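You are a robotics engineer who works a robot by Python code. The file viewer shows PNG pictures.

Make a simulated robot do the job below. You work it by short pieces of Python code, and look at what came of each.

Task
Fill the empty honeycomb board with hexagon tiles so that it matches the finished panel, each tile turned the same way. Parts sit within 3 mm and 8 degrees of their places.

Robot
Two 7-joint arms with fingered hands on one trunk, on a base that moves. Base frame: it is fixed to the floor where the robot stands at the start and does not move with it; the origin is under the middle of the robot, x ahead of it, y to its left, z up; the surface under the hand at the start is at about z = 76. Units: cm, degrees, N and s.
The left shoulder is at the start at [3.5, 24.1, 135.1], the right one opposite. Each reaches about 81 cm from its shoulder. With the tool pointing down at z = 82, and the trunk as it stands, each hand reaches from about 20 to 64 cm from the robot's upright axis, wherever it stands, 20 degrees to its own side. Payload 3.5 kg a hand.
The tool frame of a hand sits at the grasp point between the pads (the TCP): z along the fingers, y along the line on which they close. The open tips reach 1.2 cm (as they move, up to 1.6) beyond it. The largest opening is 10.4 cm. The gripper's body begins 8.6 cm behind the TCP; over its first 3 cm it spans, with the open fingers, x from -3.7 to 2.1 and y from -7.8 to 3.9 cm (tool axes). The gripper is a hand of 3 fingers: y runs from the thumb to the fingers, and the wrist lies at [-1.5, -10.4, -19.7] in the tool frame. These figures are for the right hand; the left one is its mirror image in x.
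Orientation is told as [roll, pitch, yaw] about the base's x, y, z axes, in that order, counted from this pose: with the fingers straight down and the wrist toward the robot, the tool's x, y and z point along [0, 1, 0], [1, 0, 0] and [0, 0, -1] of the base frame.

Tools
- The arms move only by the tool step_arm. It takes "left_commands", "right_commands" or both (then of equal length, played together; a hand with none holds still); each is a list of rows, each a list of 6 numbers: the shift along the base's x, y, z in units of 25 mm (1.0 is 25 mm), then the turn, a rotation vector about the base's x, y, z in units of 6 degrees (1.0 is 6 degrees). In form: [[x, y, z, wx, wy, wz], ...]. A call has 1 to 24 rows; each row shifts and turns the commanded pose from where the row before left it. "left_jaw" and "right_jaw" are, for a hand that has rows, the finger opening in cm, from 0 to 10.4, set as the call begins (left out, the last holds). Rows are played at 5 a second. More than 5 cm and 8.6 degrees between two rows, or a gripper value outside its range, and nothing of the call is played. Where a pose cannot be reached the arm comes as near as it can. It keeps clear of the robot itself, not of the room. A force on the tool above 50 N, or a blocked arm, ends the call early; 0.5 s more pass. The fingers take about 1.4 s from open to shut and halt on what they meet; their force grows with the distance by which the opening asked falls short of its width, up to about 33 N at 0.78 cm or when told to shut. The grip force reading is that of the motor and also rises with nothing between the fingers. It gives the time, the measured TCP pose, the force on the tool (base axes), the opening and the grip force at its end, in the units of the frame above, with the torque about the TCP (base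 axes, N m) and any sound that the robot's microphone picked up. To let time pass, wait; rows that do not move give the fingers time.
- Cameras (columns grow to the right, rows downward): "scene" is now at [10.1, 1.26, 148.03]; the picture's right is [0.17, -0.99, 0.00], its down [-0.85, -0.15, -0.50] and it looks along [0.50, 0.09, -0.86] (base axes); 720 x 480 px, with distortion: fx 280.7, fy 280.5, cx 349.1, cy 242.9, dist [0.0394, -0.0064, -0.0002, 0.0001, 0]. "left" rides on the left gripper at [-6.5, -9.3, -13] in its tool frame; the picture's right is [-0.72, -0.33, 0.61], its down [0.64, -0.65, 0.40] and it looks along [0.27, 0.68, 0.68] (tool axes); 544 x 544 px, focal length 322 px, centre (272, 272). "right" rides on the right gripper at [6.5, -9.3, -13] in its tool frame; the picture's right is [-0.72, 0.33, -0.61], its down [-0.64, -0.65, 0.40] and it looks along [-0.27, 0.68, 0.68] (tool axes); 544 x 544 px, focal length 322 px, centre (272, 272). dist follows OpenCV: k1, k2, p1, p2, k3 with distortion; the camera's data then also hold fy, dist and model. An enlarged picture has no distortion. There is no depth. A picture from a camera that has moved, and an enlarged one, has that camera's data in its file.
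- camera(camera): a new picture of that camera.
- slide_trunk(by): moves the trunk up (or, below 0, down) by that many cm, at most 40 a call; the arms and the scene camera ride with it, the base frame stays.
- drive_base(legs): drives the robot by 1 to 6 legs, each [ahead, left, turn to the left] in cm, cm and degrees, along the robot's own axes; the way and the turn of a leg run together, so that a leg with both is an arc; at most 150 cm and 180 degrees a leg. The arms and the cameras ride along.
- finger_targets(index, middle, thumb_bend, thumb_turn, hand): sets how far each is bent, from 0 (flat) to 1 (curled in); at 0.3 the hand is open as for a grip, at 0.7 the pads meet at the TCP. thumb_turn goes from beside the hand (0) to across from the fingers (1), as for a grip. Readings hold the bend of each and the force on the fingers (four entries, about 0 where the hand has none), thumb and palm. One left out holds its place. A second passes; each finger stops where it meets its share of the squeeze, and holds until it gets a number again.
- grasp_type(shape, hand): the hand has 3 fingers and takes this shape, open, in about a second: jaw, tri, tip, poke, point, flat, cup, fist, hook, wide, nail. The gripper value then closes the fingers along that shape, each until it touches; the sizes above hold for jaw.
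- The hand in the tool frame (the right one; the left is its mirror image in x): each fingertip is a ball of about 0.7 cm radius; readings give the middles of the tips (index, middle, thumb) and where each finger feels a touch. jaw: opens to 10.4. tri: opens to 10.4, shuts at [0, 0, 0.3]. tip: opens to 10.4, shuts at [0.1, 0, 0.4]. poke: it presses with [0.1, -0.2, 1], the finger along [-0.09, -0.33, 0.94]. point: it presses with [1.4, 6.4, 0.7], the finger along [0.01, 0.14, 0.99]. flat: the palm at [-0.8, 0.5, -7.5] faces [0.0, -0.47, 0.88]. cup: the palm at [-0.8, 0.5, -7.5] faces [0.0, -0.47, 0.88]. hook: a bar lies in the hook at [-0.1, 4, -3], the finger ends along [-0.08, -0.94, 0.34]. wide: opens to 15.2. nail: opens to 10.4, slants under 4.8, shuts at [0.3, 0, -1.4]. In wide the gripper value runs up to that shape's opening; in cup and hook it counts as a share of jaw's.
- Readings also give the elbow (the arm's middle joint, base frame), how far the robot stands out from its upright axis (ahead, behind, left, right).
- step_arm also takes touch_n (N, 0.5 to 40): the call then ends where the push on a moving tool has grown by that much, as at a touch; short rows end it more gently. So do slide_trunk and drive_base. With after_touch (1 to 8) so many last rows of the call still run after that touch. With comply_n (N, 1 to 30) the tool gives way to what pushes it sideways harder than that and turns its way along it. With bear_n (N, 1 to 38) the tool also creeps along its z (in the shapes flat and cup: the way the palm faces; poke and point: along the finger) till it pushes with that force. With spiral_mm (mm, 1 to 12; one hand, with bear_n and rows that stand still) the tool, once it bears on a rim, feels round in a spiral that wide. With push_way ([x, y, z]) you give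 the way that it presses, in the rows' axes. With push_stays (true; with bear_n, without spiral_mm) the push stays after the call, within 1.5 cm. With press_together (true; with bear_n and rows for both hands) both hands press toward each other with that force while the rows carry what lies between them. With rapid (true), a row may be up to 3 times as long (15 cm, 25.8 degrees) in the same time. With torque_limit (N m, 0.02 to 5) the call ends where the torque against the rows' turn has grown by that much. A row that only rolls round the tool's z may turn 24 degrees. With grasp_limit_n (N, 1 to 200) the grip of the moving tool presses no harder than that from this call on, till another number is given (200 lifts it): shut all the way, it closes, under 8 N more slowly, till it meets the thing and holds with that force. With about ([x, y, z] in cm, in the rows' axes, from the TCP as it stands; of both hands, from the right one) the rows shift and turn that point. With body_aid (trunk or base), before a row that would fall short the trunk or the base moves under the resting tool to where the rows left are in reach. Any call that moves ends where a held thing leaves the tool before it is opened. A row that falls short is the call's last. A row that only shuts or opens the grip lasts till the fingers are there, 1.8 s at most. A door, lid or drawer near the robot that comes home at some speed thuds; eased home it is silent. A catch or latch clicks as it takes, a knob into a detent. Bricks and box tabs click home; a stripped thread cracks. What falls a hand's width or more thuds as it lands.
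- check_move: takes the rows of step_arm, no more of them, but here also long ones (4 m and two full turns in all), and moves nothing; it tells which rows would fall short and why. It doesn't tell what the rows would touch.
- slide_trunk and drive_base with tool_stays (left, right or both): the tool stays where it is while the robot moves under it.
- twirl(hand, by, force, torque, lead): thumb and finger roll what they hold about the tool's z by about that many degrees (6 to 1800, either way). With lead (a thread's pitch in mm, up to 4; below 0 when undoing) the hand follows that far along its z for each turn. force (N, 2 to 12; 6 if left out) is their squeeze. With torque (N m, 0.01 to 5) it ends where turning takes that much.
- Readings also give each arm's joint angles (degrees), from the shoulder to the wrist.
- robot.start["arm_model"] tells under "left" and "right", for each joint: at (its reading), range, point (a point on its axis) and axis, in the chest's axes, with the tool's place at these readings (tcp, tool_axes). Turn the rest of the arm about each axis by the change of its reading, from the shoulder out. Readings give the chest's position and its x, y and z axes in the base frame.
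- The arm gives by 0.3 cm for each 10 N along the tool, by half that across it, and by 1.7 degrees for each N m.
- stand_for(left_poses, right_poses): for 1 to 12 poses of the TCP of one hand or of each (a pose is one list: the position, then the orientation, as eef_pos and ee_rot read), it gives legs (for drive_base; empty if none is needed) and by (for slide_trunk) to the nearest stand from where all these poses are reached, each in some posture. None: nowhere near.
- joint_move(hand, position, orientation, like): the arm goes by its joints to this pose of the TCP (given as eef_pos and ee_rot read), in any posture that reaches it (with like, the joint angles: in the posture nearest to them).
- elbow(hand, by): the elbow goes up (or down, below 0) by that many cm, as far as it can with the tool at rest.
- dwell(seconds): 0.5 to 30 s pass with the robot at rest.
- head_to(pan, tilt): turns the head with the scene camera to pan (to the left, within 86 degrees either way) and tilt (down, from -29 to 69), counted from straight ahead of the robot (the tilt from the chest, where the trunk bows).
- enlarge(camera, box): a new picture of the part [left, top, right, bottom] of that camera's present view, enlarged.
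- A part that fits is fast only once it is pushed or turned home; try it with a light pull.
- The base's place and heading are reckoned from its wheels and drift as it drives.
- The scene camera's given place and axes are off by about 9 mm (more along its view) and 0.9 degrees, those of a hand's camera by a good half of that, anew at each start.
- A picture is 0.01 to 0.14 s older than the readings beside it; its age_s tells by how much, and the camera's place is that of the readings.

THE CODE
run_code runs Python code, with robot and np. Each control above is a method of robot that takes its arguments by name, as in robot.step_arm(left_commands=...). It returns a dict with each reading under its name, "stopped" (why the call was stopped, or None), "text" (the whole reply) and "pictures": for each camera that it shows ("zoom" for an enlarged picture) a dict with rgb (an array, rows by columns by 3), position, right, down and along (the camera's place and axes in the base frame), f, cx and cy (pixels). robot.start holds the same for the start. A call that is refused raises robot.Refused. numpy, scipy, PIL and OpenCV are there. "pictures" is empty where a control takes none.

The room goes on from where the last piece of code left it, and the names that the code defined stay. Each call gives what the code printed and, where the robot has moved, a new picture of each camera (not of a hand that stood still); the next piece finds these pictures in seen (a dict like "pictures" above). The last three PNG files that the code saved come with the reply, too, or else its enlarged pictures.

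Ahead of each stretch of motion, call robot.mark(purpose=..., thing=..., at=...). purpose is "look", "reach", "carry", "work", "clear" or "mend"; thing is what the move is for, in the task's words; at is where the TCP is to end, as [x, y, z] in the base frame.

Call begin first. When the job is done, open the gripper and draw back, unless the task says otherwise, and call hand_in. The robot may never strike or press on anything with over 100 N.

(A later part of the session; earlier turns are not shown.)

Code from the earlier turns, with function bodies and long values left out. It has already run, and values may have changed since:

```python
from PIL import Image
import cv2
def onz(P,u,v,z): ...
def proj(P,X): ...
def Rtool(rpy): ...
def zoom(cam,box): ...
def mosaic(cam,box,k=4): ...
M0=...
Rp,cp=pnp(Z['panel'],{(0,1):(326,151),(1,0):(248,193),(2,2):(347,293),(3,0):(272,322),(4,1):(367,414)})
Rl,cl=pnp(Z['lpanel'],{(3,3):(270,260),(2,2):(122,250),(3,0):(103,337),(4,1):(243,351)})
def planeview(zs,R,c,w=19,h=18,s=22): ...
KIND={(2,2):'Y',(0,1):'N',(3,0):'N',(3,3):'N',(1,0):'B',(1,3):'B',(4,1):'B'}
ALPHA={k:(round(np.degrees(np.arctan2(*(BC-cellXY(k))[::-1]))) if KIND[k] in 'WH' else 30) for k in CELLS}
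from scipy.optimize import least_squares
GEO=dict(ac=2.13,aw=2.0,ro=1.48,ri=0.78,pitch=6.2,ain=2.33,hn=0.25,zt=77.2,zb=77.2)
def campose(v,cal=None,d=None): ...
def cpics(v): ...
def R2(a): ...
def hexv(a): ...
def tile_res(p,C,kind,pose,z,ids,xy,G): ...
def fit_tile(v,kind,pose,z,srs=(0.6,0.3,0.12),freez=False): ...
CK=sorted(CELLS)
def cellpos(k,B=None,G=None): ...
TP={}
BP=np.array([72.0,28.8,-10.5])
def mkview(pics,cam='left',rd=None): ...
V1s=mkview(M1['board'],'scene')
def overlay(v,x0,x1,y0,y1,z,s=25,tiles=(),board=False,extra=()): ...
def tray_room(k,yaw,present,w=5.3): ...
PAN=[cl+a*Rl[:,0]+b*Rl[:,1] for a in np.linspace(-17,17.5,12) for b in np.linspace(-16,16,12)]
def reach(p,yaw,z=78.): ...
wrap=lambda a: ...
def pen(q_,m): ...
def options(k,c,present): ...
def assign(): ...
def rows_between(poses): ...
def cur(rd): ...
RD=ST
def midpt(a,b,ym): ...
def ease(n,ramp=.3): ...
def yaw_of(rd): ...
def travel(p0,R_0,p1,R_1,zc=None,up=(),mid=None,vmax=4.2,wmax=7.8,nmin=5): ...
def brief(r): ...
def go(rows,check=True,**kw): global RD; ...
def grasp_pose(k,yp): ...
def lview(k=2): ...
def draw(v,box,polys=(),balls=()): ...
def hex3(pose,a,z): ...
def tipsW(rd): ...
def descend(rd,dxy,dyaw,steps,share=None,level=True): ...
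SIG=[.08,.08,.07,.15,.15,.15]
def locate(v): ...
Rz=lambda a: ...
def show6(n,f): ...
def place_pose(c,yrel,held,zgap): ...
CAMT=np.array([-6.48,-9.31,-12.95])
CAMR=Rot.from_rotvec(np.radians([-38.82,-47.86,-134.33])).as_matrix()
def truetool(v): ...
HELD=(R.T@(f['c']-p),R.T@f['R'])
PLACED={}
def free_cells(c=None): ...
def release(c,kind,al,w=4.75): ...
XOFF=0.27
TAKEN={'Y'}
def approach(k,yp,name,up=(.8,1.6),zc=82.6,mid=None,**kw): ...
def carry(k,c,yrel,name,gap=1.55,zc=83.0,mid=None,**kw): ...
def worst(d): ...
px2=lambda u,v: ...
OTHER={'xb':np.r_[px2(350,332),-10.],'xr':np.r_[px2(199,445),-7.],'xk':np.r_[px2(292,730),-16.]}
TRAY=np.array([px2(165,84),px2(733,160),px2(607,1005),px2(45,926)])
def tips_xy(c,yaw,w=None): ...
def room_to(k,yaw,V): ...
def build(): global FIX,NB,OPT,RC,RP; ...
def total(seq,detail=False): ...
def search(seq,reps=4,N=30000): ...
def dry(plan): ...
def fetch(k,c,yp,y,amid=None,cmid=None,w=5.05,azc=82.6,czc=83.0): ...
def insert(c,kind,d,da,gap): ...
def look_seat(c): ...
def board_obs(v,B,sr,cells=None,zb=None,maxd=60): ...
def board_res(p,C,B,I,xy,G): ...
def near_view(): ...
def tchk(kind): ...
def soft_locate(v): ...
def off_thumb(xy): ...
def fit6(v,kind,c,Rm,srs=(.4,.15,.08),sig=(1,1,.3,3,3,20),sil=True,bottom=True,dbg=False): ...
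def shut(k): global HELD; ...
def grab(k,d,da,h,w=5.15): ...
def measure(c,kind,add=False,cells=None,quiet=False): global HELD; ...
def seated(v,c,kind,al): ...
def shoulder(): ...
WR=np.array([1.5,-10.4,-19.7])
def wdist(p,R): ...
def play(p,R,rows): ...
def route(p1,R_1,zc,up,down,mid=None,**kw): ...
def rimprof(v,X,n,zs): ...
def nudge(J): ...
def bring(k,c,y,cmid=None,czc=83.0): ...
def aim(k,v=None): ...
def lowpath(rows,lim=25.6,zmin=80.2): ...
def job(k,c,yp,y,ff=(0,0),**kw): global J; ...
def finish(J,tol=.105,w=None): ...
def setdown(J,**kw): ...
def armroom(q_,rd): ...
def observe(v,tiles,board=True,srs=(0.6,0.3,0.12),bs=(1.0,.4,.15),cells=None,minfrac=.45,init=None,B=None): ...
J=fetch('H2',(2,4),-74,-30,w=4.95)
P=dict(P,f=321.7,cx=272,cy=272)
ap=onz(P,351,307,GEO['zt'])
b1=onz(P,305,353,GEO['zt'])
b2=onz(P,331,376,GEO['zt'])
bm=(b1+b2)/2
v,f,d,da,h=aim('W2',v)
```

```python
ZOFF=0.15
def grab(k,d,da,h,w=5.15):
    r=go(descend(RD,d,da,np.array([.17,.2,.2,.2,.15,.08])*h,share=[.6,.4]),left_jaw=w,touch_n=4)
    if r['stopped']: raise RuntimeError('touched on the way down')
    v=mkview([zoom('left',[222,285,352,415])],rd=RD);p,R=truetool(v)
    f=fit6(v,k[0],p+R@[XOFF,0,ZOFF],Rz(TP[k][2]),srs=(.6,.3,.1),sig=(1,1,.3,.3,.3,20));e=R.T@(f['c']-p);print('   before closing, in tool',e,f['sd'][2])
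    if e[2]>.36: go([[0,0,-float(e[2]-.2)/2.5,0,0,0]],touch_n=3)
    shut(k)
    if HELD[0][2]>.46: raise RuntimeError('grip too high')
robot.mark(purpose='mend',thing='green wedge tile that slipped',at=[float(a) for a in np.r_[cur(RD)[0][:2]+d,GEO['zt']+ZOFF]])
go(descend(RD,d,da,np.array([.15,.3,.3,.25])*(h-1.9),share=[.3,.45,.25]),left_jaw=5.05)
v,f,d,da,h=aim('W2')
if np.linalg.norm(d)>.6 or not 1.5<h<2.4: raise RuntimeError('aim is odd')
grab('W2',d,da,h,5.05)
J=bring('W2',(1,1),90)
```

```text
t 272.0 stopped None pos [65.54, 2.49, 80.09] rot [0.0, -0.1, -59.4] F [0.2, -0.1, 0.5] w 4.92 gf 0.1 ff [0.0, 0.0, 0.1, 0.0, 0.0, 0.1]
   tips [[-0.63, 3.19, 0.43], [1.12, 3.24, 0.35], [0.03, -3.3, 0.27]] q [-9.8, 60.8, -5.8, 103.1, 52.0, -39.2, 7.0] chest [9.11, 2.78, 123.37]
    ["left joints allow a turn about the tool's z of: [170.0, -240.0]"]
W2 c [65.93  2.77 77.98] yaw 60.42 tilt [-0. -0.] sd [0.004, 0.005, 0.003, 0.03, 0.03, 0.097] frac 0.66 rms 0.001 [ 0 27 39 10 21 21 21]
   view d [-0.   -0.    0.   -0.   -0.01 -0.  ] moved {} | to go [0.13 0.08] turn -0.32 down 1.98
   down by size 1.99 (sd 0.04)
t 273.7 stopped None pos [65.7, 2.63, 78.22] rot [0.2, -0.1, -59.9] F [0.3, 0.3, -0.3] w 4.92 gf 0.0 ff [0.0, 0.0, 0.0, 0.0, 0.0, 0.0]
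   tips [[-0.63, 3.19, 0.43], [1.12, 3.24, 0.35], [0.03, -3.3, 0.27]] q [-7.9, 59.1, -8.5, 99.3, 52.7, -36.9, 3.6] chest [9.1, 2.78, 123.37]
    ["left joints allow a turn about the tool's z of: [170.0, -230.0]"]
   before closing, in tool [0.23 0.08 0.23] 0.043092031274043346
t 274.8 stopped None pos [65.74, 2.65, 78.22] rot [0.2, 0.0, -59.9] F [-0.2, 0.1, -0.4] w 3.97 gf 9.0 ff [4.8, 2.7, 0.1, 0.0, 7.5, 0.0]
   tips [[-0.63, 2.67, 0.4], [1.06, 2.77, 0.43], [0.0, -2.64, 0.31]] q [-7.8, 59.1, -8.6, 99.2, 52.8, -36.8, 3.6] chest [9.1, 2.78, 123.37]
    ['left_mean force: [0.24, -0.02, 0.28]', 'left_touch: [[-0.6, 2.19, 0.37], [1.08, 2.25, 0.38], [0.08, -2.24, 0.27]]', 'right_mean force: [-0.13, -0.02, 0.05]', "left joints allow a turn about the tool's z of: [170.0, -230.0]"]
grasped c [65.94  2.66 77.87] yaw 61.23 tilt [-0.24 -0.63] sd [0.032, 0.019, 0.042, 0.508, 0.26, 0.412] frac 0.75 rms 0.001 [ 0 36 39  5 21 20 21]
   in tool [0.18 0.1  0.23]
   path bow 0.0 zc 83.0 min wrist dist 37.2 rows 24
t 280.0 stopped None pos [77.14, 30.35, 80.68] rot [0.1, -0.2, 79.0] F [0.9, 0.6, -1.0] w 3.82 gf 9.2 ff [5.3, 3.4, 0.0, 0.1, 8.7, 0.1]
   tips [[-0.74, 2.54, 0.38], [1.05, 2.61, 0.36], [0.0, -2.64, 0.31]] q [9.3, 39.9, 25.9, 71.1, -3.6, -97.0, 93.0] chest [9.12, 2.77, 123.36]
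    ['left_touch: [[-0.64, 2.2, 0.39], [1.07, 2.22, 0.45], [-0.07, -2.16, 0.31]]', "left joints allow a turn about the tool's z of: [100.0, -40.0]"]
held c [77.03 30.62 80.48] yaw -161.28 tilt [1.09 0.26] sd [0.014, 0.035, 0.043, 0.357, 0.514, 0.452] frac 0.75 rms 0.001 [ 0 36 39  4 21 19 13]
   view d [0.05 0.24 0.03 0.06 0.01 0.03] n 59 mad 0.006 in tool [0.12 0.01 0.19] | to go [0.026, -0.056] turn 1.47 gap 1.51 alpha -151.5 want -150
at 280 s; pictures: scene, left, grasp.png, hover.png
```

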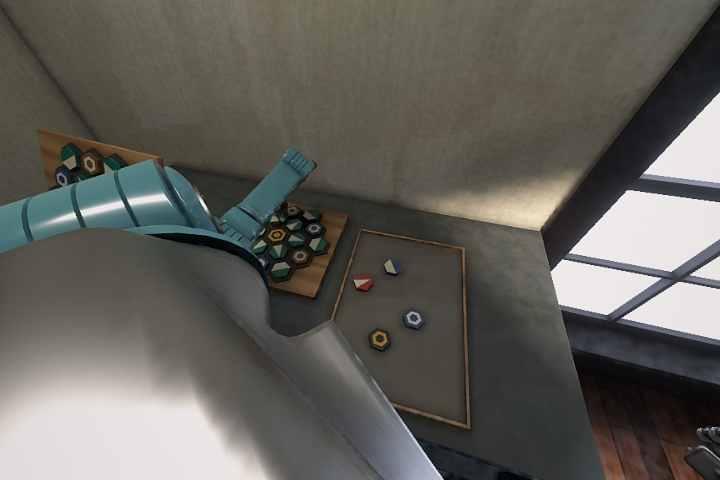

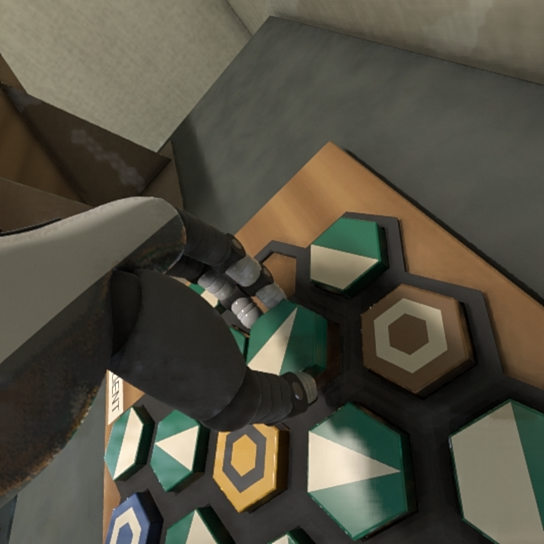

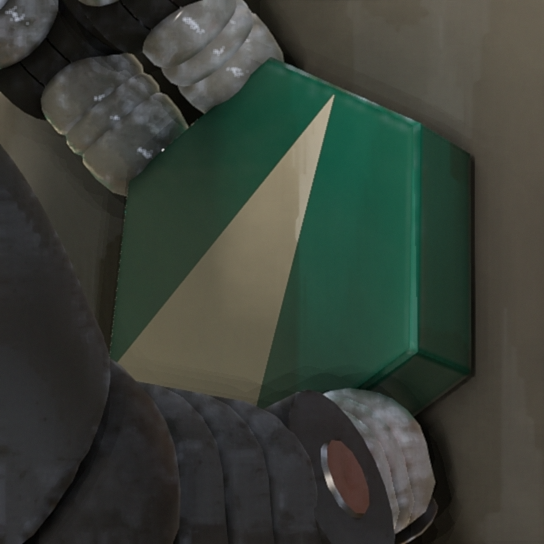

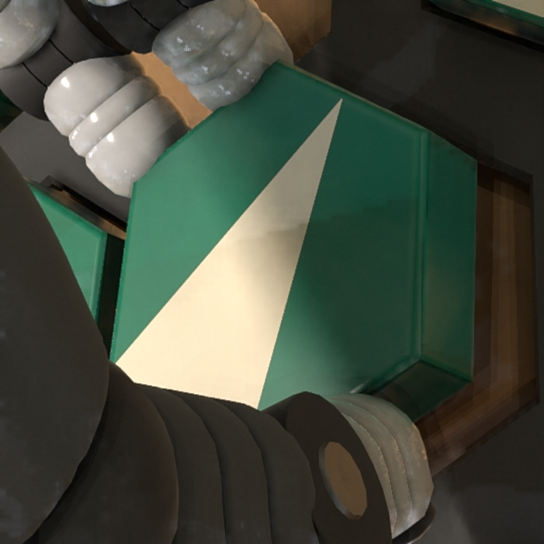

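```python
fs=[seated(J['v'],c,*PLACED[c]) for c in [(0,0),(0,1),(1,2),(2,2),(3,1),(4,1)]]
offs=np.array([f['c'][:2]-cellpos(c) for f,c in zip(fs,[(0,0),(0,1),(1,2),(2,2),(3,1),(4,1)]) if f]);print(offs.mean(0))
if np.linalg.norm(offs.mean(0))<.1: setdown(J,ff=(-.06,0))
```

```text
seated (0, 0) H off [0.01 0.06] dz 0.04 tilt [-0.07  0.06] turn err -0.1 frac 1.00 sd z 0.02 tilt 0.2
seated (0, 1) N off [-0.01  0.05] dz 0.08 tilt [0.02 0.09] turn err -0.6 frac 1.00 sd z 0.02 tilt 0.3
seated (1, 2) W off [-0.03  0.02] dz 0.01 tilt [0.03 0.4 ] turn err -0.3 frac 1.00 sd z 0.05 tilt 0.5
seated (2, 2) Y off [-0.01 -0.03] dz 0.10 tilt [-0.47  0.14] turn err -0.2 frac 0.83 sd z 0.03 tilt 0.2
seated (3, 1) W off [0.04 0.04] dz 0.09 tilt [-0.02 -0.62] turn err -0.1 frac 0.20 sd z 0.17 tilt 2.1
seated (4, 1) B off [ 0.01 -0.03] dz 0.16 tilt [0.08 0.35] turn err -0.3 frac 0.51 sd z 0.08 tilt 0.2
[0.   0.02]
t 281.2 stopped None pos [77.09, 30.47, 79.8] rot [-0.2, -0.2, 79.8] F [-0.8, 0.0, -0.4] w 3.82 gf 9.0 ff [5.3, 3.4, 0.1, 0.1, 8.7, 0.1]
   tips [[-0.74, 2.54, 0.38], [1.05, 2.61, 0.36], [0.0, -2.64, 0.31]] q [9.8, 39.2, 25.5, 69.6, -4.3, -95.8, 94.2] chest [9.12, 2.77, 123.36]
    ['left_touch: [[-0.79, 2.17, 0.35], [1.07, 2.22, 0.42], [-0.02, -2.21, 0.27]]', "left joints allow a turn about the tool's z of: [100.0, -40.0]"]
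held c [76.94 30.62 79.59] yaw -160.37 tilt [0.91 0.35] sd [0.023, 0.055, 0.069, 0.399, 0.539, 0.467] frac 0.75 rms 0.001 [ 0 36 39 20 21]
   view d [-0.08  0.26  0.04 -0.05  0.07  0.03] n 53 mad 0.005 in tool [0.13 0.02 0.2 ] | to go [0.113, -0.048] turn 0.57 gap 0.63 alpha -150.6 want -150
extra [-0.05  0.05]
t 283.3 stopped stopped in row 8 (left hand): the force on the tool changed by as much as was asked; the commanded pose now lies on the row's line, as far along as the tool got pos [77.09, 30.38, 79.37] rot [-0.3, -0.2, 79.8] F [-0.4, -0.4, 1.1] w 3.83 gf 9.3 ff [5.6, 3.0, 0.1, 0.0, 8.2, 0.1]
   tips [[-0.73, 2.7, 0.48], [1.05, 2.61, 0.36], [-0.13, -2.85, 0.3]] q [10.3, 39.1, 25.2, 68.4, -4.5, -94.8, 94.4] chest [9.1, 2.78, 123.36]
    ['left_touch: [[-0.73, 2.23, 0.45], [1.13, 2.23, 0.4], [0.0, -2.17, 0.3]]', "left joints allow a turn about the tool's z of: [100.0, -40.0]", "stopped in row 8 (left hand): the force on the tool changed by as much as was asked; the commanded pose now lies on the row's line, as far along as the tool got"]
held c [77.07 30.62 79.18] yaw -159.43 tilt [-0.18  0.84] sd [0.023, 0.055, 0.069, 0.4, 0.538, 0.475] frac 0.75 rms 0.001 [ 0 36 39 21 21]
   view d [ 0.08  0.07 -0.03 -0.19 -0.01 -0.02] n 50 mad 0.004 in tool [0.12 0.06 0.23] | to go [-0.038, -0.038] turn -0.37 gap 0.21 alpha -149.6 want -150
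worst 0.049
t 284.2 stopped None pos [77.12, 30.37, 79.37] rot [-0.3, -0.2, 79.8] F [-0.2, 0.0, 0.3] w 4.48 gf 0.1 ff [0.3, 0.0, 0.0, 0.1, 0.1, 0.1]
   tips [[-0.71, 3.01, 0.43], [1.12, 3.07, 0.32], [-0.03, -3.07, 0.32]] q [10.3, 39.1, 25.2, 68.3, -4.6, -94.8, 94.4] chest [9.11, 2.78, 123.36]
    ['left_mean force: [-0.43, -0.09, 0.13]', 'right_mean force: [-0.11, -0.17, 0.14]', "left joints allow a turn about the tool's z of: [100.0, -40.0]"]
seated (1, 1) W off [-0.    0.04] dz 0.05 tilt [-0.01  0.26] turn err -0.3 frac 0.74 sd z 0.08 tilt 0.5
at 284 s; pictures: scene, left, in.png, rel.png
```

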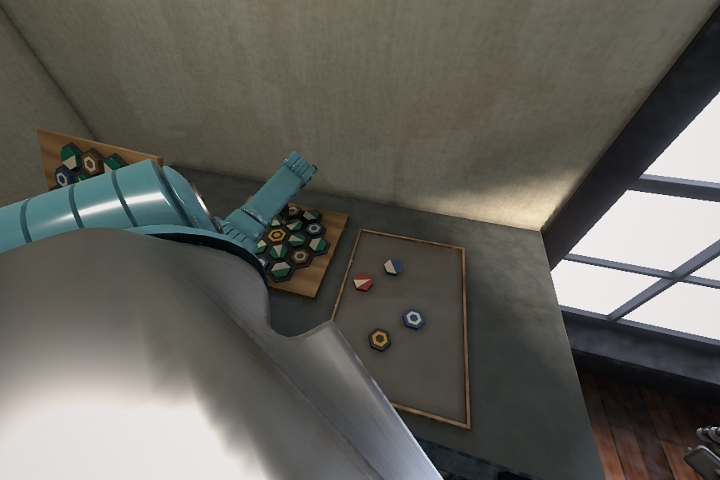

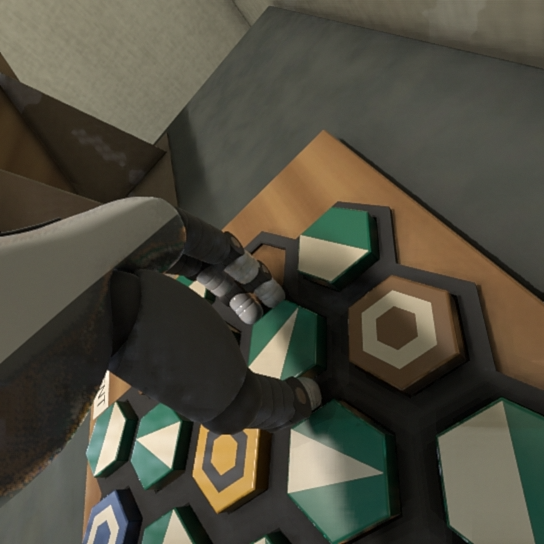

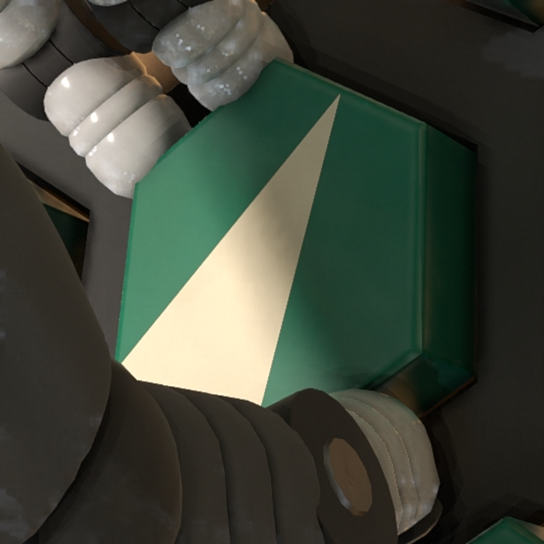

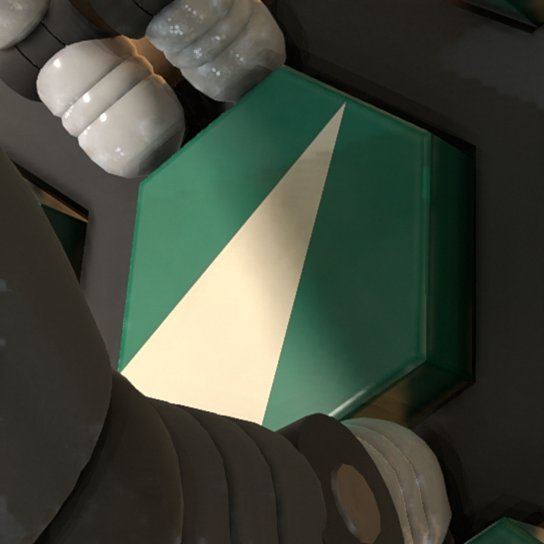

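```python
J=fetch('B2',(1,0),-13,30,czc=82.6)
cs=[(0,0),(0,1),(1,1),(2,1),(2,0),(2,2),(1,2)];fs=[seated(J['v'],c,*PLACED[c]) for c in cs]
```

```text
path bow 0.0 zc 82.6 min wrist dist 32.2 rows 19
t 288.4 stopped None pos [50.17, -9.73, 80.39] rot [-0.1, 0.1, -12.8] F [0.7, -0.8, 0.5] w 4.51 gf 0.1 ff [0.0, 0.0, 0.1, 0.0, 0.1, 0.0]
   tips [[-0.55, 2.98, 0.35], [1.13, 2.97, 0.41], [-0.03, -3.07, 0.32]] q [7.4, 23.2, -31.0, 118.5, -14.2, -94.3, 68.8] chest [9.11, 2.79, 123.38]
    ["left joints allow a turn about the tool's z of: [270.0, -50.0]"]
B2 c [50.26 -9.22 77.98] yaw -12.93 tilt [0.01 0.  ] sd [0.003, 0.002, 0.003, 0.029, 0.029, 0.196] frac 0.75 rms 0.004 [15  0  3 15 15 15  8  8  4  4  8  8]
   view d [-0.01 -0.    0.   -0.   -0.   -0.  ] moved {} | to go [-0.16  0.2 ] turn -0.11 down 2.24
   down by size 2.24 (sd 0.02)
t 290.1 stopped None pos [49.98, -9.51, 78.1] rot [-0.1, 0.1, -12.8] F [0.4, 0.0, -0.1] w 4.9 gf 0.1 ff [0.0, 0.1, 0.0, 0.0, 0.1, 0.1]
   tips [[-0.58, 3.2, 0.36], [0.98, 3.28, 0.45], [0.04, -3.3, 0.37]] q [5.6, 23.0, -31.5, 115.4, -15.5, -90.3, 70.6] chest [9.1, 2.78, 123.38]
    ["left joints allow a turn about the tool's z of: [270.0, -60.0]"]
   before closing, in tool [0.2  0.13 0.15] 0.016523742400779945
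t 291.3 stopped None pos [49.97, -9.5, 78.08] rot [-0.1, 0.2, -12.8] F [0.7, -0.5, -0.3] w 4.01 gf 9.5 ff [5.1, 2.5, 0.1, 0.0, 7.7, 0.1]
   tips [[-0.61, 2.73, 0.39], [1.12, 2.75, 0.36], [-0.02, -2.76, 0.29]] q [5.6, 23.0, -31.5, 115.4, -15.5, -90.3, 70.6] chest [9.11, 2.78, 123.38]
    ['left_mean force: [0.24, 0.05, 0.09]', 'left_touch: [[-0.64, 2.15, 0.46], [1.02, 2.28, 0.37], [-0.07, -2.22, 0.27]]', 'right_mean force: [0.1, -0.28, -0.08]', "left joints allow a turn about the tool's z of: [270.0, -60.0]"]
grasped c [50.1  -9.11 78.01] yaw -13.32 tilt [0.09 0.83] sd [0.014, 0.006, 0.018, 0.143, 0.143, 0.182] frac 0.98 rms 0.003 [15 13 14 15 15 15  8  8  8  8  8  8]
   in tool [ 0.19 -0.01  0.09]
   path bow 0.0 zc 82.6 min wrist dist 30.4 rows 22
t 296.2 stopped None pos [78.36, 36.59, 80.6] rot [0.6, -0.1, 20.4] F [0.0, 0.6, 0.4] w 4.02 gf 8.9 ff [5.3, 2.5, 0.0, 0.0, 7.9, 0.1]
   tips [[-0.61, 2.73, 0.39], [1.07, 2.71, 0.36], [-0.01, -2.75, 0.31]] q [-32.8, 52.8, 34.8, 78.3, 33.4, -49.2, 53.1] chest [9.11, 2.78, 123.37]
    ['left_touch: [[-0.63, 2.15, 0.35], [1.12, 2.29, 0.36], [-0.03, -2.14, 0.27]]', "left joints allow a turn about the tool's z of: [20.0, -90.0]"]
held c [78.13 36.74 80.38] yaw 19.92 tilt [-0.27 -0.37] sd [0.009, 0.013, 0.018, 0.146, 0.144, 0.184] frac 0.97 rms 0.004 [15 12 14 15 15 15  8  8  8  8  8  8]
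   view d [ 0.    0.07  0.    0.   -0.01  0.03] n 29 mad 0.002 in tool [ 0.19 -0.01  0.12] | to go [-0.048, -0.089] turn 0.27 gap 1.41 alpha 29.7 want 30
seated (0, 0) H off [0.05 0.01] dz 0.06 tilt [-0.03 -0.02] turn err -0.1 frac 1.00 sd z 0.02 tilt 0.2
seated (0, 1) N off [0.01 0.01] dz 0.08 tilt [ 0.03 -0.05] turn err -0.5 frac 1.00 sd z 0.02 tilt 0.2
seated (1, 1) W off [ 0.07 -0.02] dz 0.04 tilt [-0.36  0.28] turn err -0.3 frac 1.00 sd z 0.03 tilt 0.6
seated (2, 1) W off [ 0.02 -0.01] dz 0.02 tilt [-0.   -0.26] turn err -0.1 frac 1.00 sd z 0.03 tilt 0.5
seated (2, 0) H off [-0.02  0.04] dz 0.07 tilt [-0.08 -0.09] turn err 0.1 frac 0.71 sd z 0.06 tilt 0.3
seated (2, 2) Y off [-0.   -0.04] dz 0.05 tilt [2.88 3.09] turn err -0.1 frac 0.51 sd z 0.04 tilt 1.3
no fit (1, 2)
at 296 s; pictures: scene, left, grasp.png, hover.png
```

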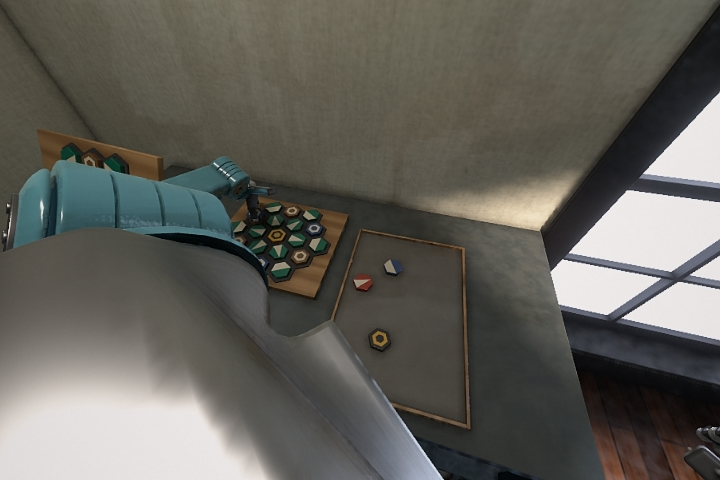

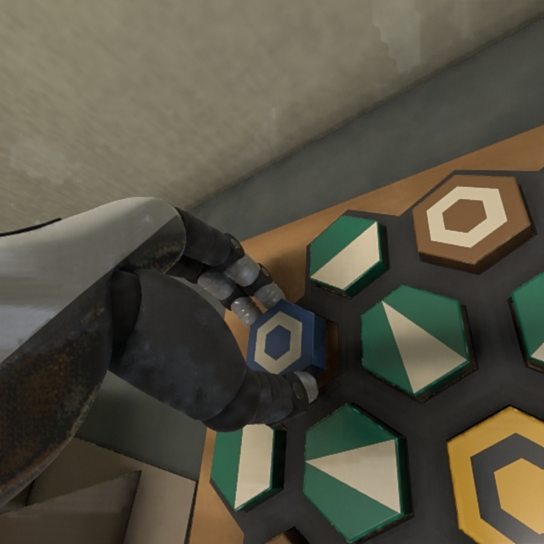

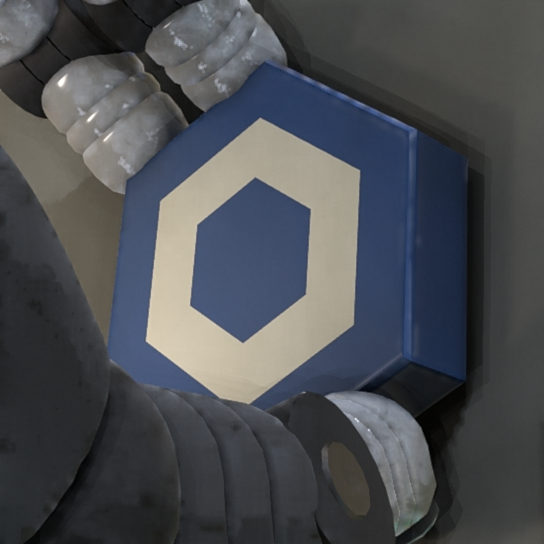

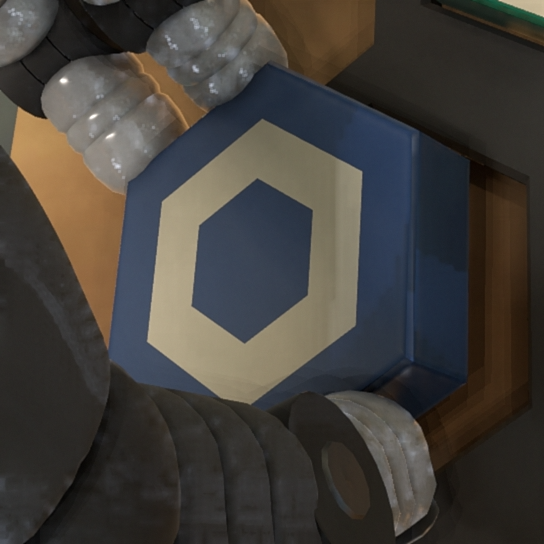

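```python
LM={c:(PLACED[c][0],np.r_[f['c'][:2],f['yaw']],f['c'][2]) for c,f in zip(cs[:5],fs[:5])}
def locate(v):
    L=[]
    for c,(kind,pose,z) in LM.items():
        f=fit_tile(v,kind,pose,z,srs=(.4,.2,.12))
        if f and f['frac']>.5: L.append((kind,pose,z,f['ids'],f['xy']))
    def g(d):
        p,C=campose(v,None,d);o=[d/np.array(SIG)*.02]
        for a in L: o.append(tile_res(p,C,*a,GEO)*.3)
        if v['Bo'] is not None and len(v['Bo'][0]): o.append(board_res(p,C,BP,*v['Bo'],GEO)*.6)
        return np.concatenate(o)
    s=least_squares(g,v['d'],loss='soft_l1',f_scale=.02);v['d']=s.x
    if v['Bo'] is None: v['Bo']=board_obs(v,BP,.15,v.get('cells'))
    return s.x
setdown(J,ff=(-.05,0))
```

```text
t 297.2 stopped None pos [78.19, 36.43, 79.85] rot [0.3, 0.0, 20.6] F [0.0, 0.6, -0.5] w 3.95 gf 9.4 ff [5.5, 2.2, 0.0, 0.1, 7.7, 0.1]
   tips [[-0.61, 2.73, 0.39], [1.07, 2.71, 0.36], [-0.05, -2.82, 0.27]] q [-31.6, 52.3, 33.5, 77.5, 32.6, -48.6, 53.6] chest [9.11, 2.78, 123.37]
    ['left_touch: [[-0.58, 2.21, 0.39], [1.09, 2.18, 0.38], [-0.05, -2.19, 0.28]]', "left joints allow a turn about the tool's z of: [20.0, -90.0]"]
held c [78.06 36.53 79.66] yaw 21.65 tilt [ 0.16 -0.7 ] sd [0.009, 0.014, 0.019, 0.152, 0.147, 0.187] frac 0.96 rms 0.004 [15 10 14 15 15 15  8  8  8  8  8  8]
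   view d [-0.07  0.02 -0.01  0.07  0.05  0.1 ] n 10 mad 0.001 in tool [ 0.16 -0.02  0.12] | to go [0.032, 0.12] turn -1.45 gap 0.69 alpha 31.5 want 30
extra [ 0.02 -0.12]
t 299.0 stopped stopped in row 7 (left hand): the force on the tool changed by as much as was asked; the commanded pose now lies on the row's line, as far along as the tool got pos [78.19, 36.45, 79.41] rot [0.3, -0.1, 20.6] F [-0.3, -0.6, 1.0] w 3.94 gf 9.5 ff [6.7, 2.4, 0.0, 0.0, 8.0, 0.0]
   tips [[-0.47, 2.7, 0.46], [1.07, 2.71, 0.36], [-0.04, -2.79, 0.31]] q [-30.9, 52.1, 32.9, 76.6, 32.4, -47.9, 53.4] chest [9.1, 2.78, 123.37]
    ['left_touch: [[-0.58, 2.3, 0.52], [1.1, 2.19, 0.39], [0.0, -2.17, 0.33]]', "left joints allow a turn about the tool's z of: [20.0, -90.0]", "stopped in row 7 (left hand): the force on the tool changed by as much as was asked; the commanded pose now lies on the row's line, as far along as the tool got"]
held c [78.06 36.65 79.25] yaw 21.03 tilt [ 0.23 -0.64] sd [0.009, 0.013, 0.019, 0.15, 0.146, 0.186] frac 0.96 rms 0.003 [15 11 14 15 15 15  8  8  8  8  8  8]
   view d [-0.05 -0.02 -0.05 -0.15  0.03 -0.14] n 14 mad 0.010 in tool [ 0.19 -0.02  0.13] | to go [0.032, -0.002] turn -0.84 gap 0.29 alpha 30.8 want 30
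worst 0.029
t 300.1 stopped None pos [78.19, 36.44, 79.41] rot [0.3, 0.0, 20.6] F [-0.7, -0.2, 0.4] w 4.5 gf 0.0 ff [0.0, 0.0, 0.0, 0.1, 0.2, 0.1]
   tips [[-0.61, 3.01, 0.42], [1.1, 3.05, 0.43], [-0.08, -3.13, 0.28]] q [-30.9, 52.2, 32.9, 76.6, 32.5, -47.9, 53.4] chest [9.1, 2.78, 123.37]
    ['left_mean force: [-0.08, 0.0, 0.59]', 'right_mean force: [-0.09, -0.11, 0.03]', "left joints allow a turn about the tool's z of: [20.0, -90.0]"]
seated (1, 0) B off [-0.03 -0.01] dz 0.09 tilt [0.19 0.01] turn err 0.4 frac 0.96 sd z 0.02 tilt 0.1
at 300 s; pictures: scene, left, in.png, rel.png
```

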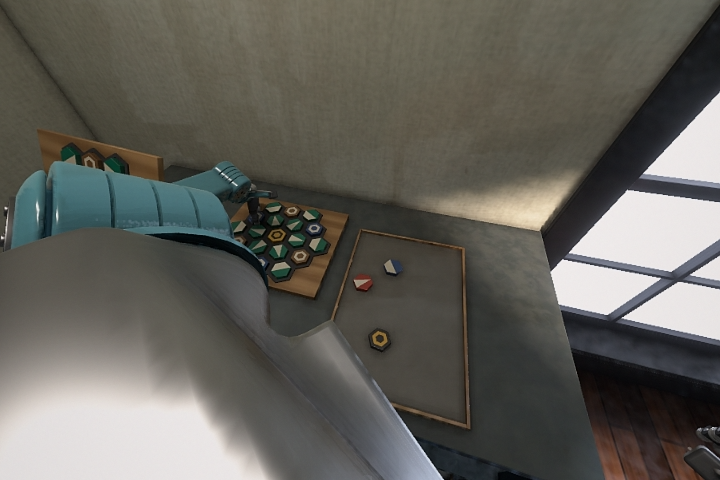

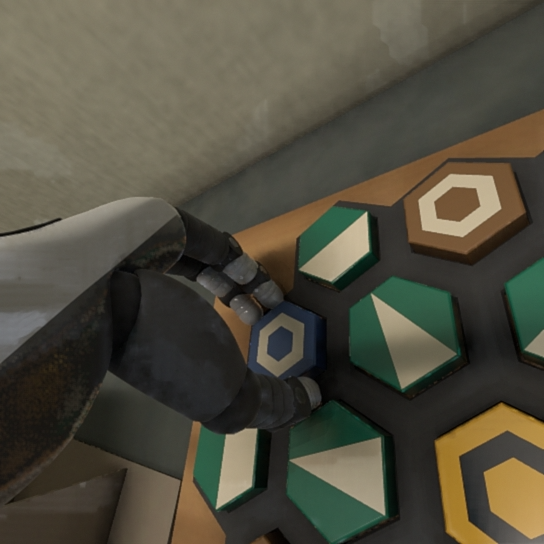

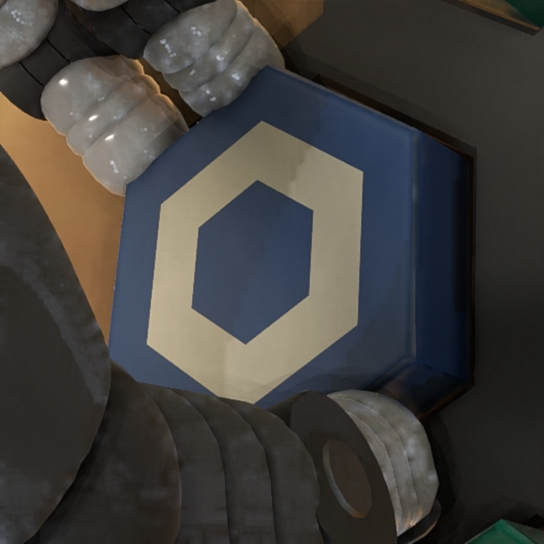

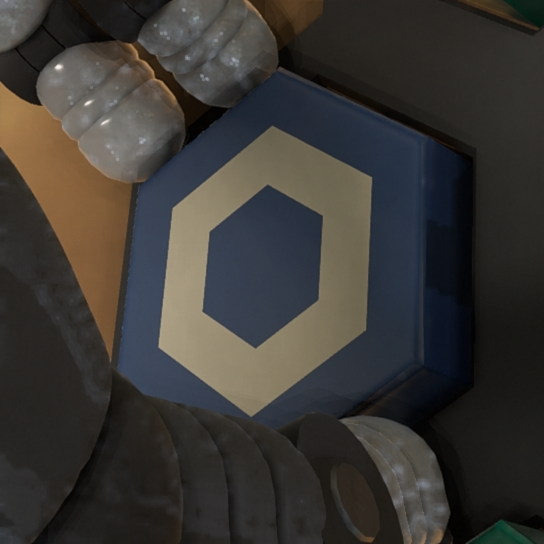

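```python
HM=np.array([(0,225),(150,188),(190,200),(276,255),(258,296),(228,308),(258,364),(306,398),(358,446),(355,490),(288,476),(212,443),(118,385),(0,515)],np.float32)
cand=[]
for x in range(50,68,2):
  for y_ in range(4,40,2):
    for z in (93,96,99):
      for yw in (-20,0,20,35,50,65):
        p=np.array([x,y_,z],float);R=Rtool([0,0,yw]);w=p+R@WR
        if not 27.5<wdist(p,R)<48 or np.linalg.norm(np.array(PAN)-w,axis=1).min()<17: continue
        C=R@CAMR;P=dict(position=p+R@CAMT,right=C[:,0],down=C[:,1],along=C[:,2],f=321.7,cx=272,cy=272);n=0
        for c in CK:
            uv=proj(P,hex3(np.r_[cellpos(c),20],2.2,79.))
            n+=bool((uv>4).all() and (uv<540).all() and all(cv2.pointPolygonTest(HM,(float(a),float(b)),False)<0 for a,b in uv))
        cand.append((n-.01*np.linalg.norm(P['position']-np.r_[BP[:2],79])-.002*abs(yw-20),x,y_,z,yw))
cand.sort(reverse=True);print(cand[:8])
_,x,y_,z,yw=cand[0]
p0,R_0=cur(RD);rows=travel(p0+[0,0,2.6],R_0,[x,y_,z],Rtool([0,0,yw]),vmax=3.2)
print([round(float(wdist(*q_)),1) for q_ in play(p0+[0,0,2.6],R_0,rows)],[round(float(np.linalg.norm(np.array(PAN)-(p+R@WR),axis=1).min()),1) for p,R in play(p0+[0,0,2.6],R_0,rows)])
print(robot.check_move(left_commands=[[0,0,2.6/2.5,0,0,0]]+rows)['text'])
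```

```text
[(np.float64(18.596769182628645), 60, 34, 96, 0), (np.float64(18.595723246104544), 60, 32, 96, 0), (np.float64(18.58510095246907), 58, 34, 96, 0), (np.float64(18.580849786658014), 62, 32, 99, 0), (np.float64(18.572700325005833), 56, 36, 96, 0), (np.float64(18.558686181820793), 54, 38, 96, 0), (np.float64(18.544739065116246), 62, 20, 96, 65), (np.float64(18.53076596848372), 62, 36, 99, -20)]
[47.3, 45.6, 43.1, 40.4, 37.8, 35.2, 32.8, 30.8, 29.4, 29.0] [15.4, 15.4, 15.7, 16.7, 18.1, 19.9, 22.0, 24.0, 25.5, 26.0]
every row is in reach
left fingertips at the last pose, as now bent (base frame): [[62.9, 33.5, 95.7], [62.9, 35.2, 95.7], [56.8, 34.1, 95.8]]
at 300 s; pictures: scene
```

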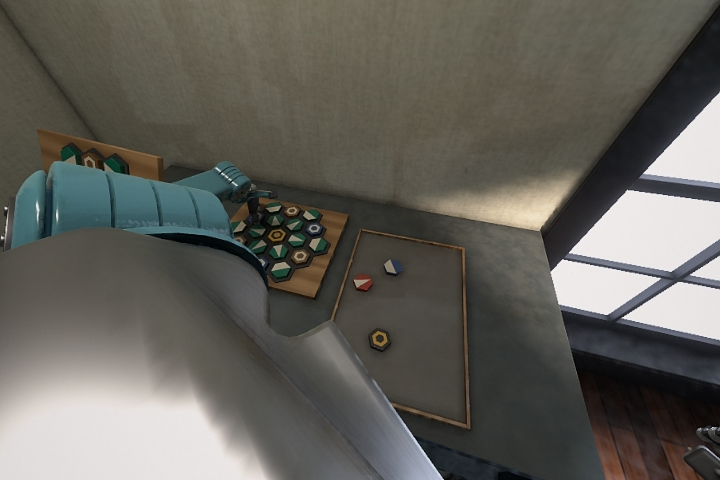

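```python
robot.mark(purpose='clear',thing='finished honeycomb board',at=[float(x),float(y_),float(z)])
go([[0,0,.9/2.5,0,0,0],[0,0,1.7/2.5,0,0,0]])
go(rows,left_jaw=10.4)
v=mkview(mosaic('left',[0,0,544,544],4),rd=RD);v['filled']=list(PLACED);v['cells']=[]
observe(v,[],True,bs=(.6,.3,.15),cells=[]);locate(v);observe(v,[],True,bs=(.25,.12),cells=[]);locate(v);print(v['d'],len(v['Bo'][0]))
_ot=off_thumb
off_thumb=lambda xy:np.array([cv2.pointPolygonTest(HM,(float(272+321.7*a),float(272+321.7*b)),True)<4 for a,b in xy],bool)
for c in CK:
    assert PLACED[c][0]==KIND[c];seated(v,c,KIND[c],ALPHA[c])
eb=np.array([np.cos(np.radians(BP[2])),np.sin(np.radians(BP[2])),0]);Rb=np.stack([[eb[1],-eb[0],0],eb,[0,0,1]],1)
Image.fromarray(planeview(cpics(v),Rb,np.r_[BP[:2],79.0])).save('final.png')
vs=mosaic('scene',[218,190,355,302],6);Image.fromarray(planeview(cpics(dict(V1s,pics=vs,pos=vs[0]['position'],C=mkview(vs,'scene')['C'])),Rb,np.r_[BP[:2],79.0])).save('final_scene.png')
Image.fromarray(np.concatenate([planeview(M0['panel'],Rp,cp,s=13),planeview(M0['lpanel'],Rl,cl,s=13)],1)).save('ref.png')
```

```text
t 301.0 stopped None pos [78.01, 36.49, 82.1] rot [0.3, -0.1, 20.6] F [0.0, 0.7, 0.4] w 4.53 gf 0.1 ff [0.0, 0.0, 0.0, 0.0, 0.0, 0.0]
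   tips [[-0.61, 3.01, 0.42], [1.1, 3.05, 0.43], [-0.08, -3.13, 0.28]] q [-35.0, 52.6, 38.2, 81.4, 34.1, -51.8, 53.0] chest [9.11, 2.78, 123.37]
    ["left joints allow a turn about the tool's z of: [30.0, -90.0]"]
t 303.5 stopped None pos [59.8, 34.15, 96.07] rot [0.2, -0.3, -0.1] F [0.0, -0.1, -0.1] w 9.73 gf 0.0 ff [0.0, 0.0, 0.0, 0.0, 0.1, 0.0]
   tips [[-0.6, 5.59, 0.39], [0.99, 5.91, 0.39], [-0.01, -5.95, 0.16]] q [-48.2, 18.7, 76.8, 132.2, 51.9, -76.3, 18.1] chest [9.1, 2.78, 123.38]
    ["left joints allow a turn about the tool's z of: [170.0, -60.0]"]
[ 0.01  0.03  0.01 -0.09 -0.03  0.02] 92
seated (0, 0) H off [-0.04 -0.  ] dz 0.14 tilt [-0.19 -0.05] turn err -0.1 frac 1.00 sd z 0.04 tilt 0.2
seated (0, 1) N off [-0.04  0.02] dz 0.13 tilt [-0.16  0.08] turn err -0.4 frac 1.00 sd z 0.04 tilt 0.1
seated (0, 2) H off [ 0.01 -0.01] dz 0.14 tilt [-0.06  0.21] turn err -0.4 frac 1.00 sd z 0.05 tilt 0.2
seated (1, 0) B off [-0.09 -0.02] dz 0.14 tilt [-0.17 -0.06] turn err 0.4 frac 1.00 sd z 0.04 tilt 0.1
seated (1, 1) W off [ 0.01 -0.03] dz 0.12 tilt [0.01 0.35] turn err -0.3 frac 1.00 sd z 0.07 tilt 0.3
seated (1, 2) W off [-0.08 -0.01] dz 0.21 tilt [ 0.41 -0.05] turn err -0.3 frac 1.00 sd z 0.08 tilt 0.3
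seated (1, 3) B off [0.01 0.06] dz 0.14 tilt [-0.11  0.06] turn err -0.0 frac 1.00 sd z 0.04 tilt 0.1
seated (2, 0) H off [-0.02  0.03] dz 0.05 tilt [ 0.18 -0.46] turn err 0.3 frac 1.00 sd z 0.06 tilt 0.2
seated (2, 1) W off [-0.05 -0.05] dz 0.17 tilt [0.07 0.27] turn err -0.2 frac 1.00 sd z 0.07 tilt 0.3
seated (2, 2) Y off [ 0.15 -0.04] dz -0.15 tilt [0.05 0.11] turn err -0.1 frac 1.00 sd z 0.04 tilt 0.2
seated (2, 3) W off [-0.04  0.06] dz 0.13 tilt [-0.01 -0.17] turn err 0.1 frac 1.00 sd z 0.08 tilt 0.4
seated (2, 4) H off [-0.07  0.01] dz 0.09 tilt [ 0.18 -0.19] turn err -0.5 frac 1.00 sd z 0.05 tilt 0.3
seated (3, 0) N off [0.   0.05] dz 0.10 tilt [0.04 0.06] turn err 0.6 frac 1.00 sd z 0.04 tilt 0.2
seated (3, 1) W off [0.09 0.04] dz 0.01 tilt [-0.29  0.02] turn err -0.1 frac 1.00 sd z 0.07 tilt 0.5
seated (3, 2) W off [-0.03  0.03] dz 0.07 tilt [0.03 0.26] turn err 0.4 frac 1.00 sd z 0.09 tilt 0.6
seated (3, 3) N off [-0.02 -0.03] dz 0.09 tilt [-0.05  0.08] turn err -1.2 frac 1.00 sd z 0.04 tilt 0.2
seated (4, 0) H off [-0.05 -0.02] dz 0.04 tilt [-0.    0.26] turn err -0.1 frac 1.00 sd z 0.05 tilt 0.4
seated (4, 1) B off [-0.07  0.01] dz 0.11 tilt [ 0.03 -0.06] turn err -0.3 frac 1.00 sd z 0.04 tilt 0.3
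seated (4, 2) H off [-0.04 -0.05] dz 0.03 tilt [ 0.13 -0.28] turn err 0.1 frac 1.00 sd z 0.08 tilt 0.7
at 310 s; pictures: scene, left, final.png, final_scene.png, ref.png
```

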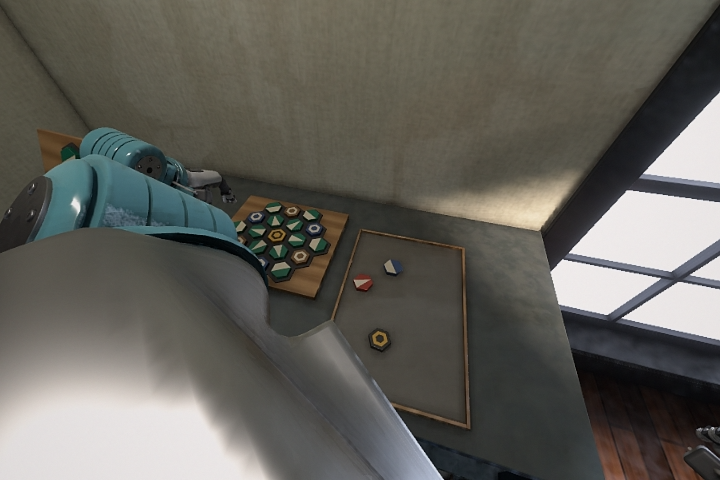

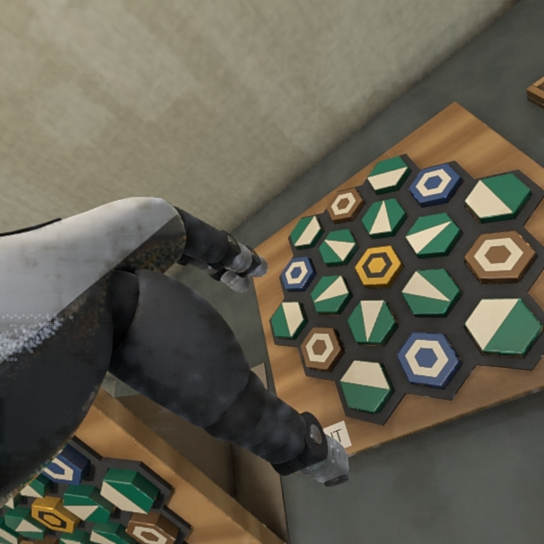

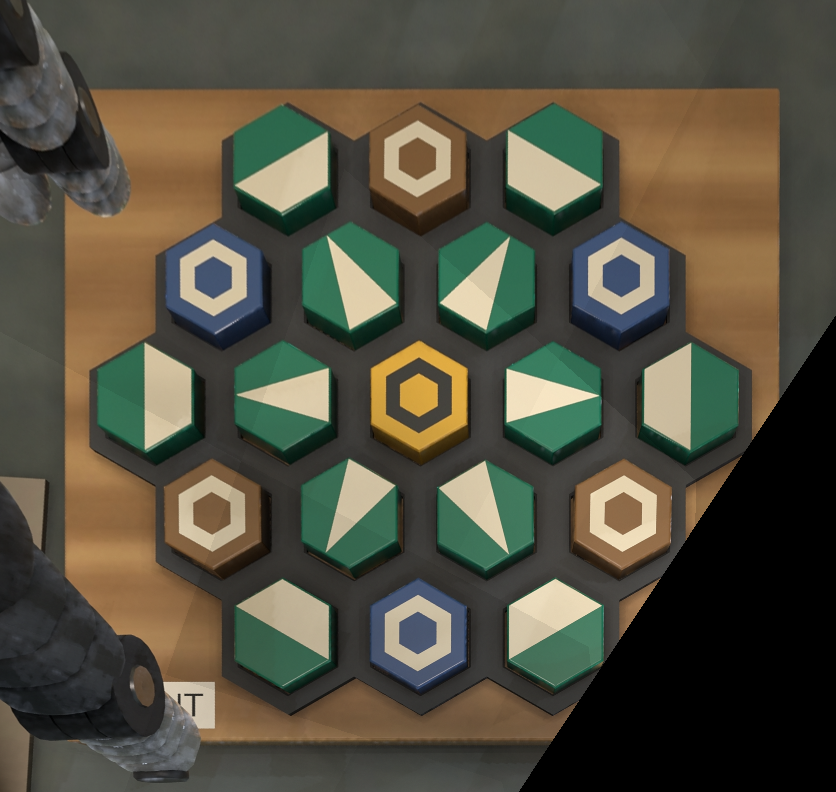

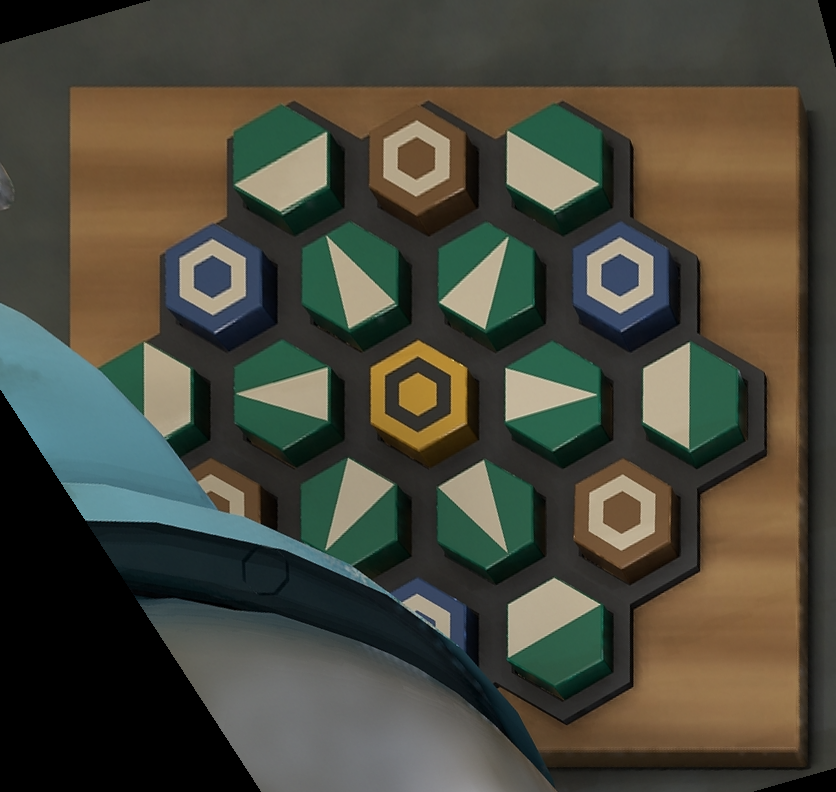

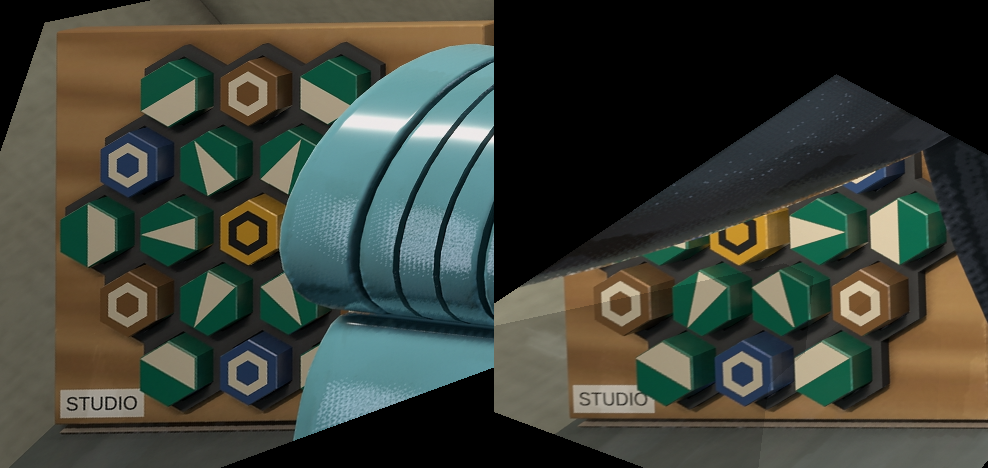

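Request:
hand_in()

```text
Handed in.
```

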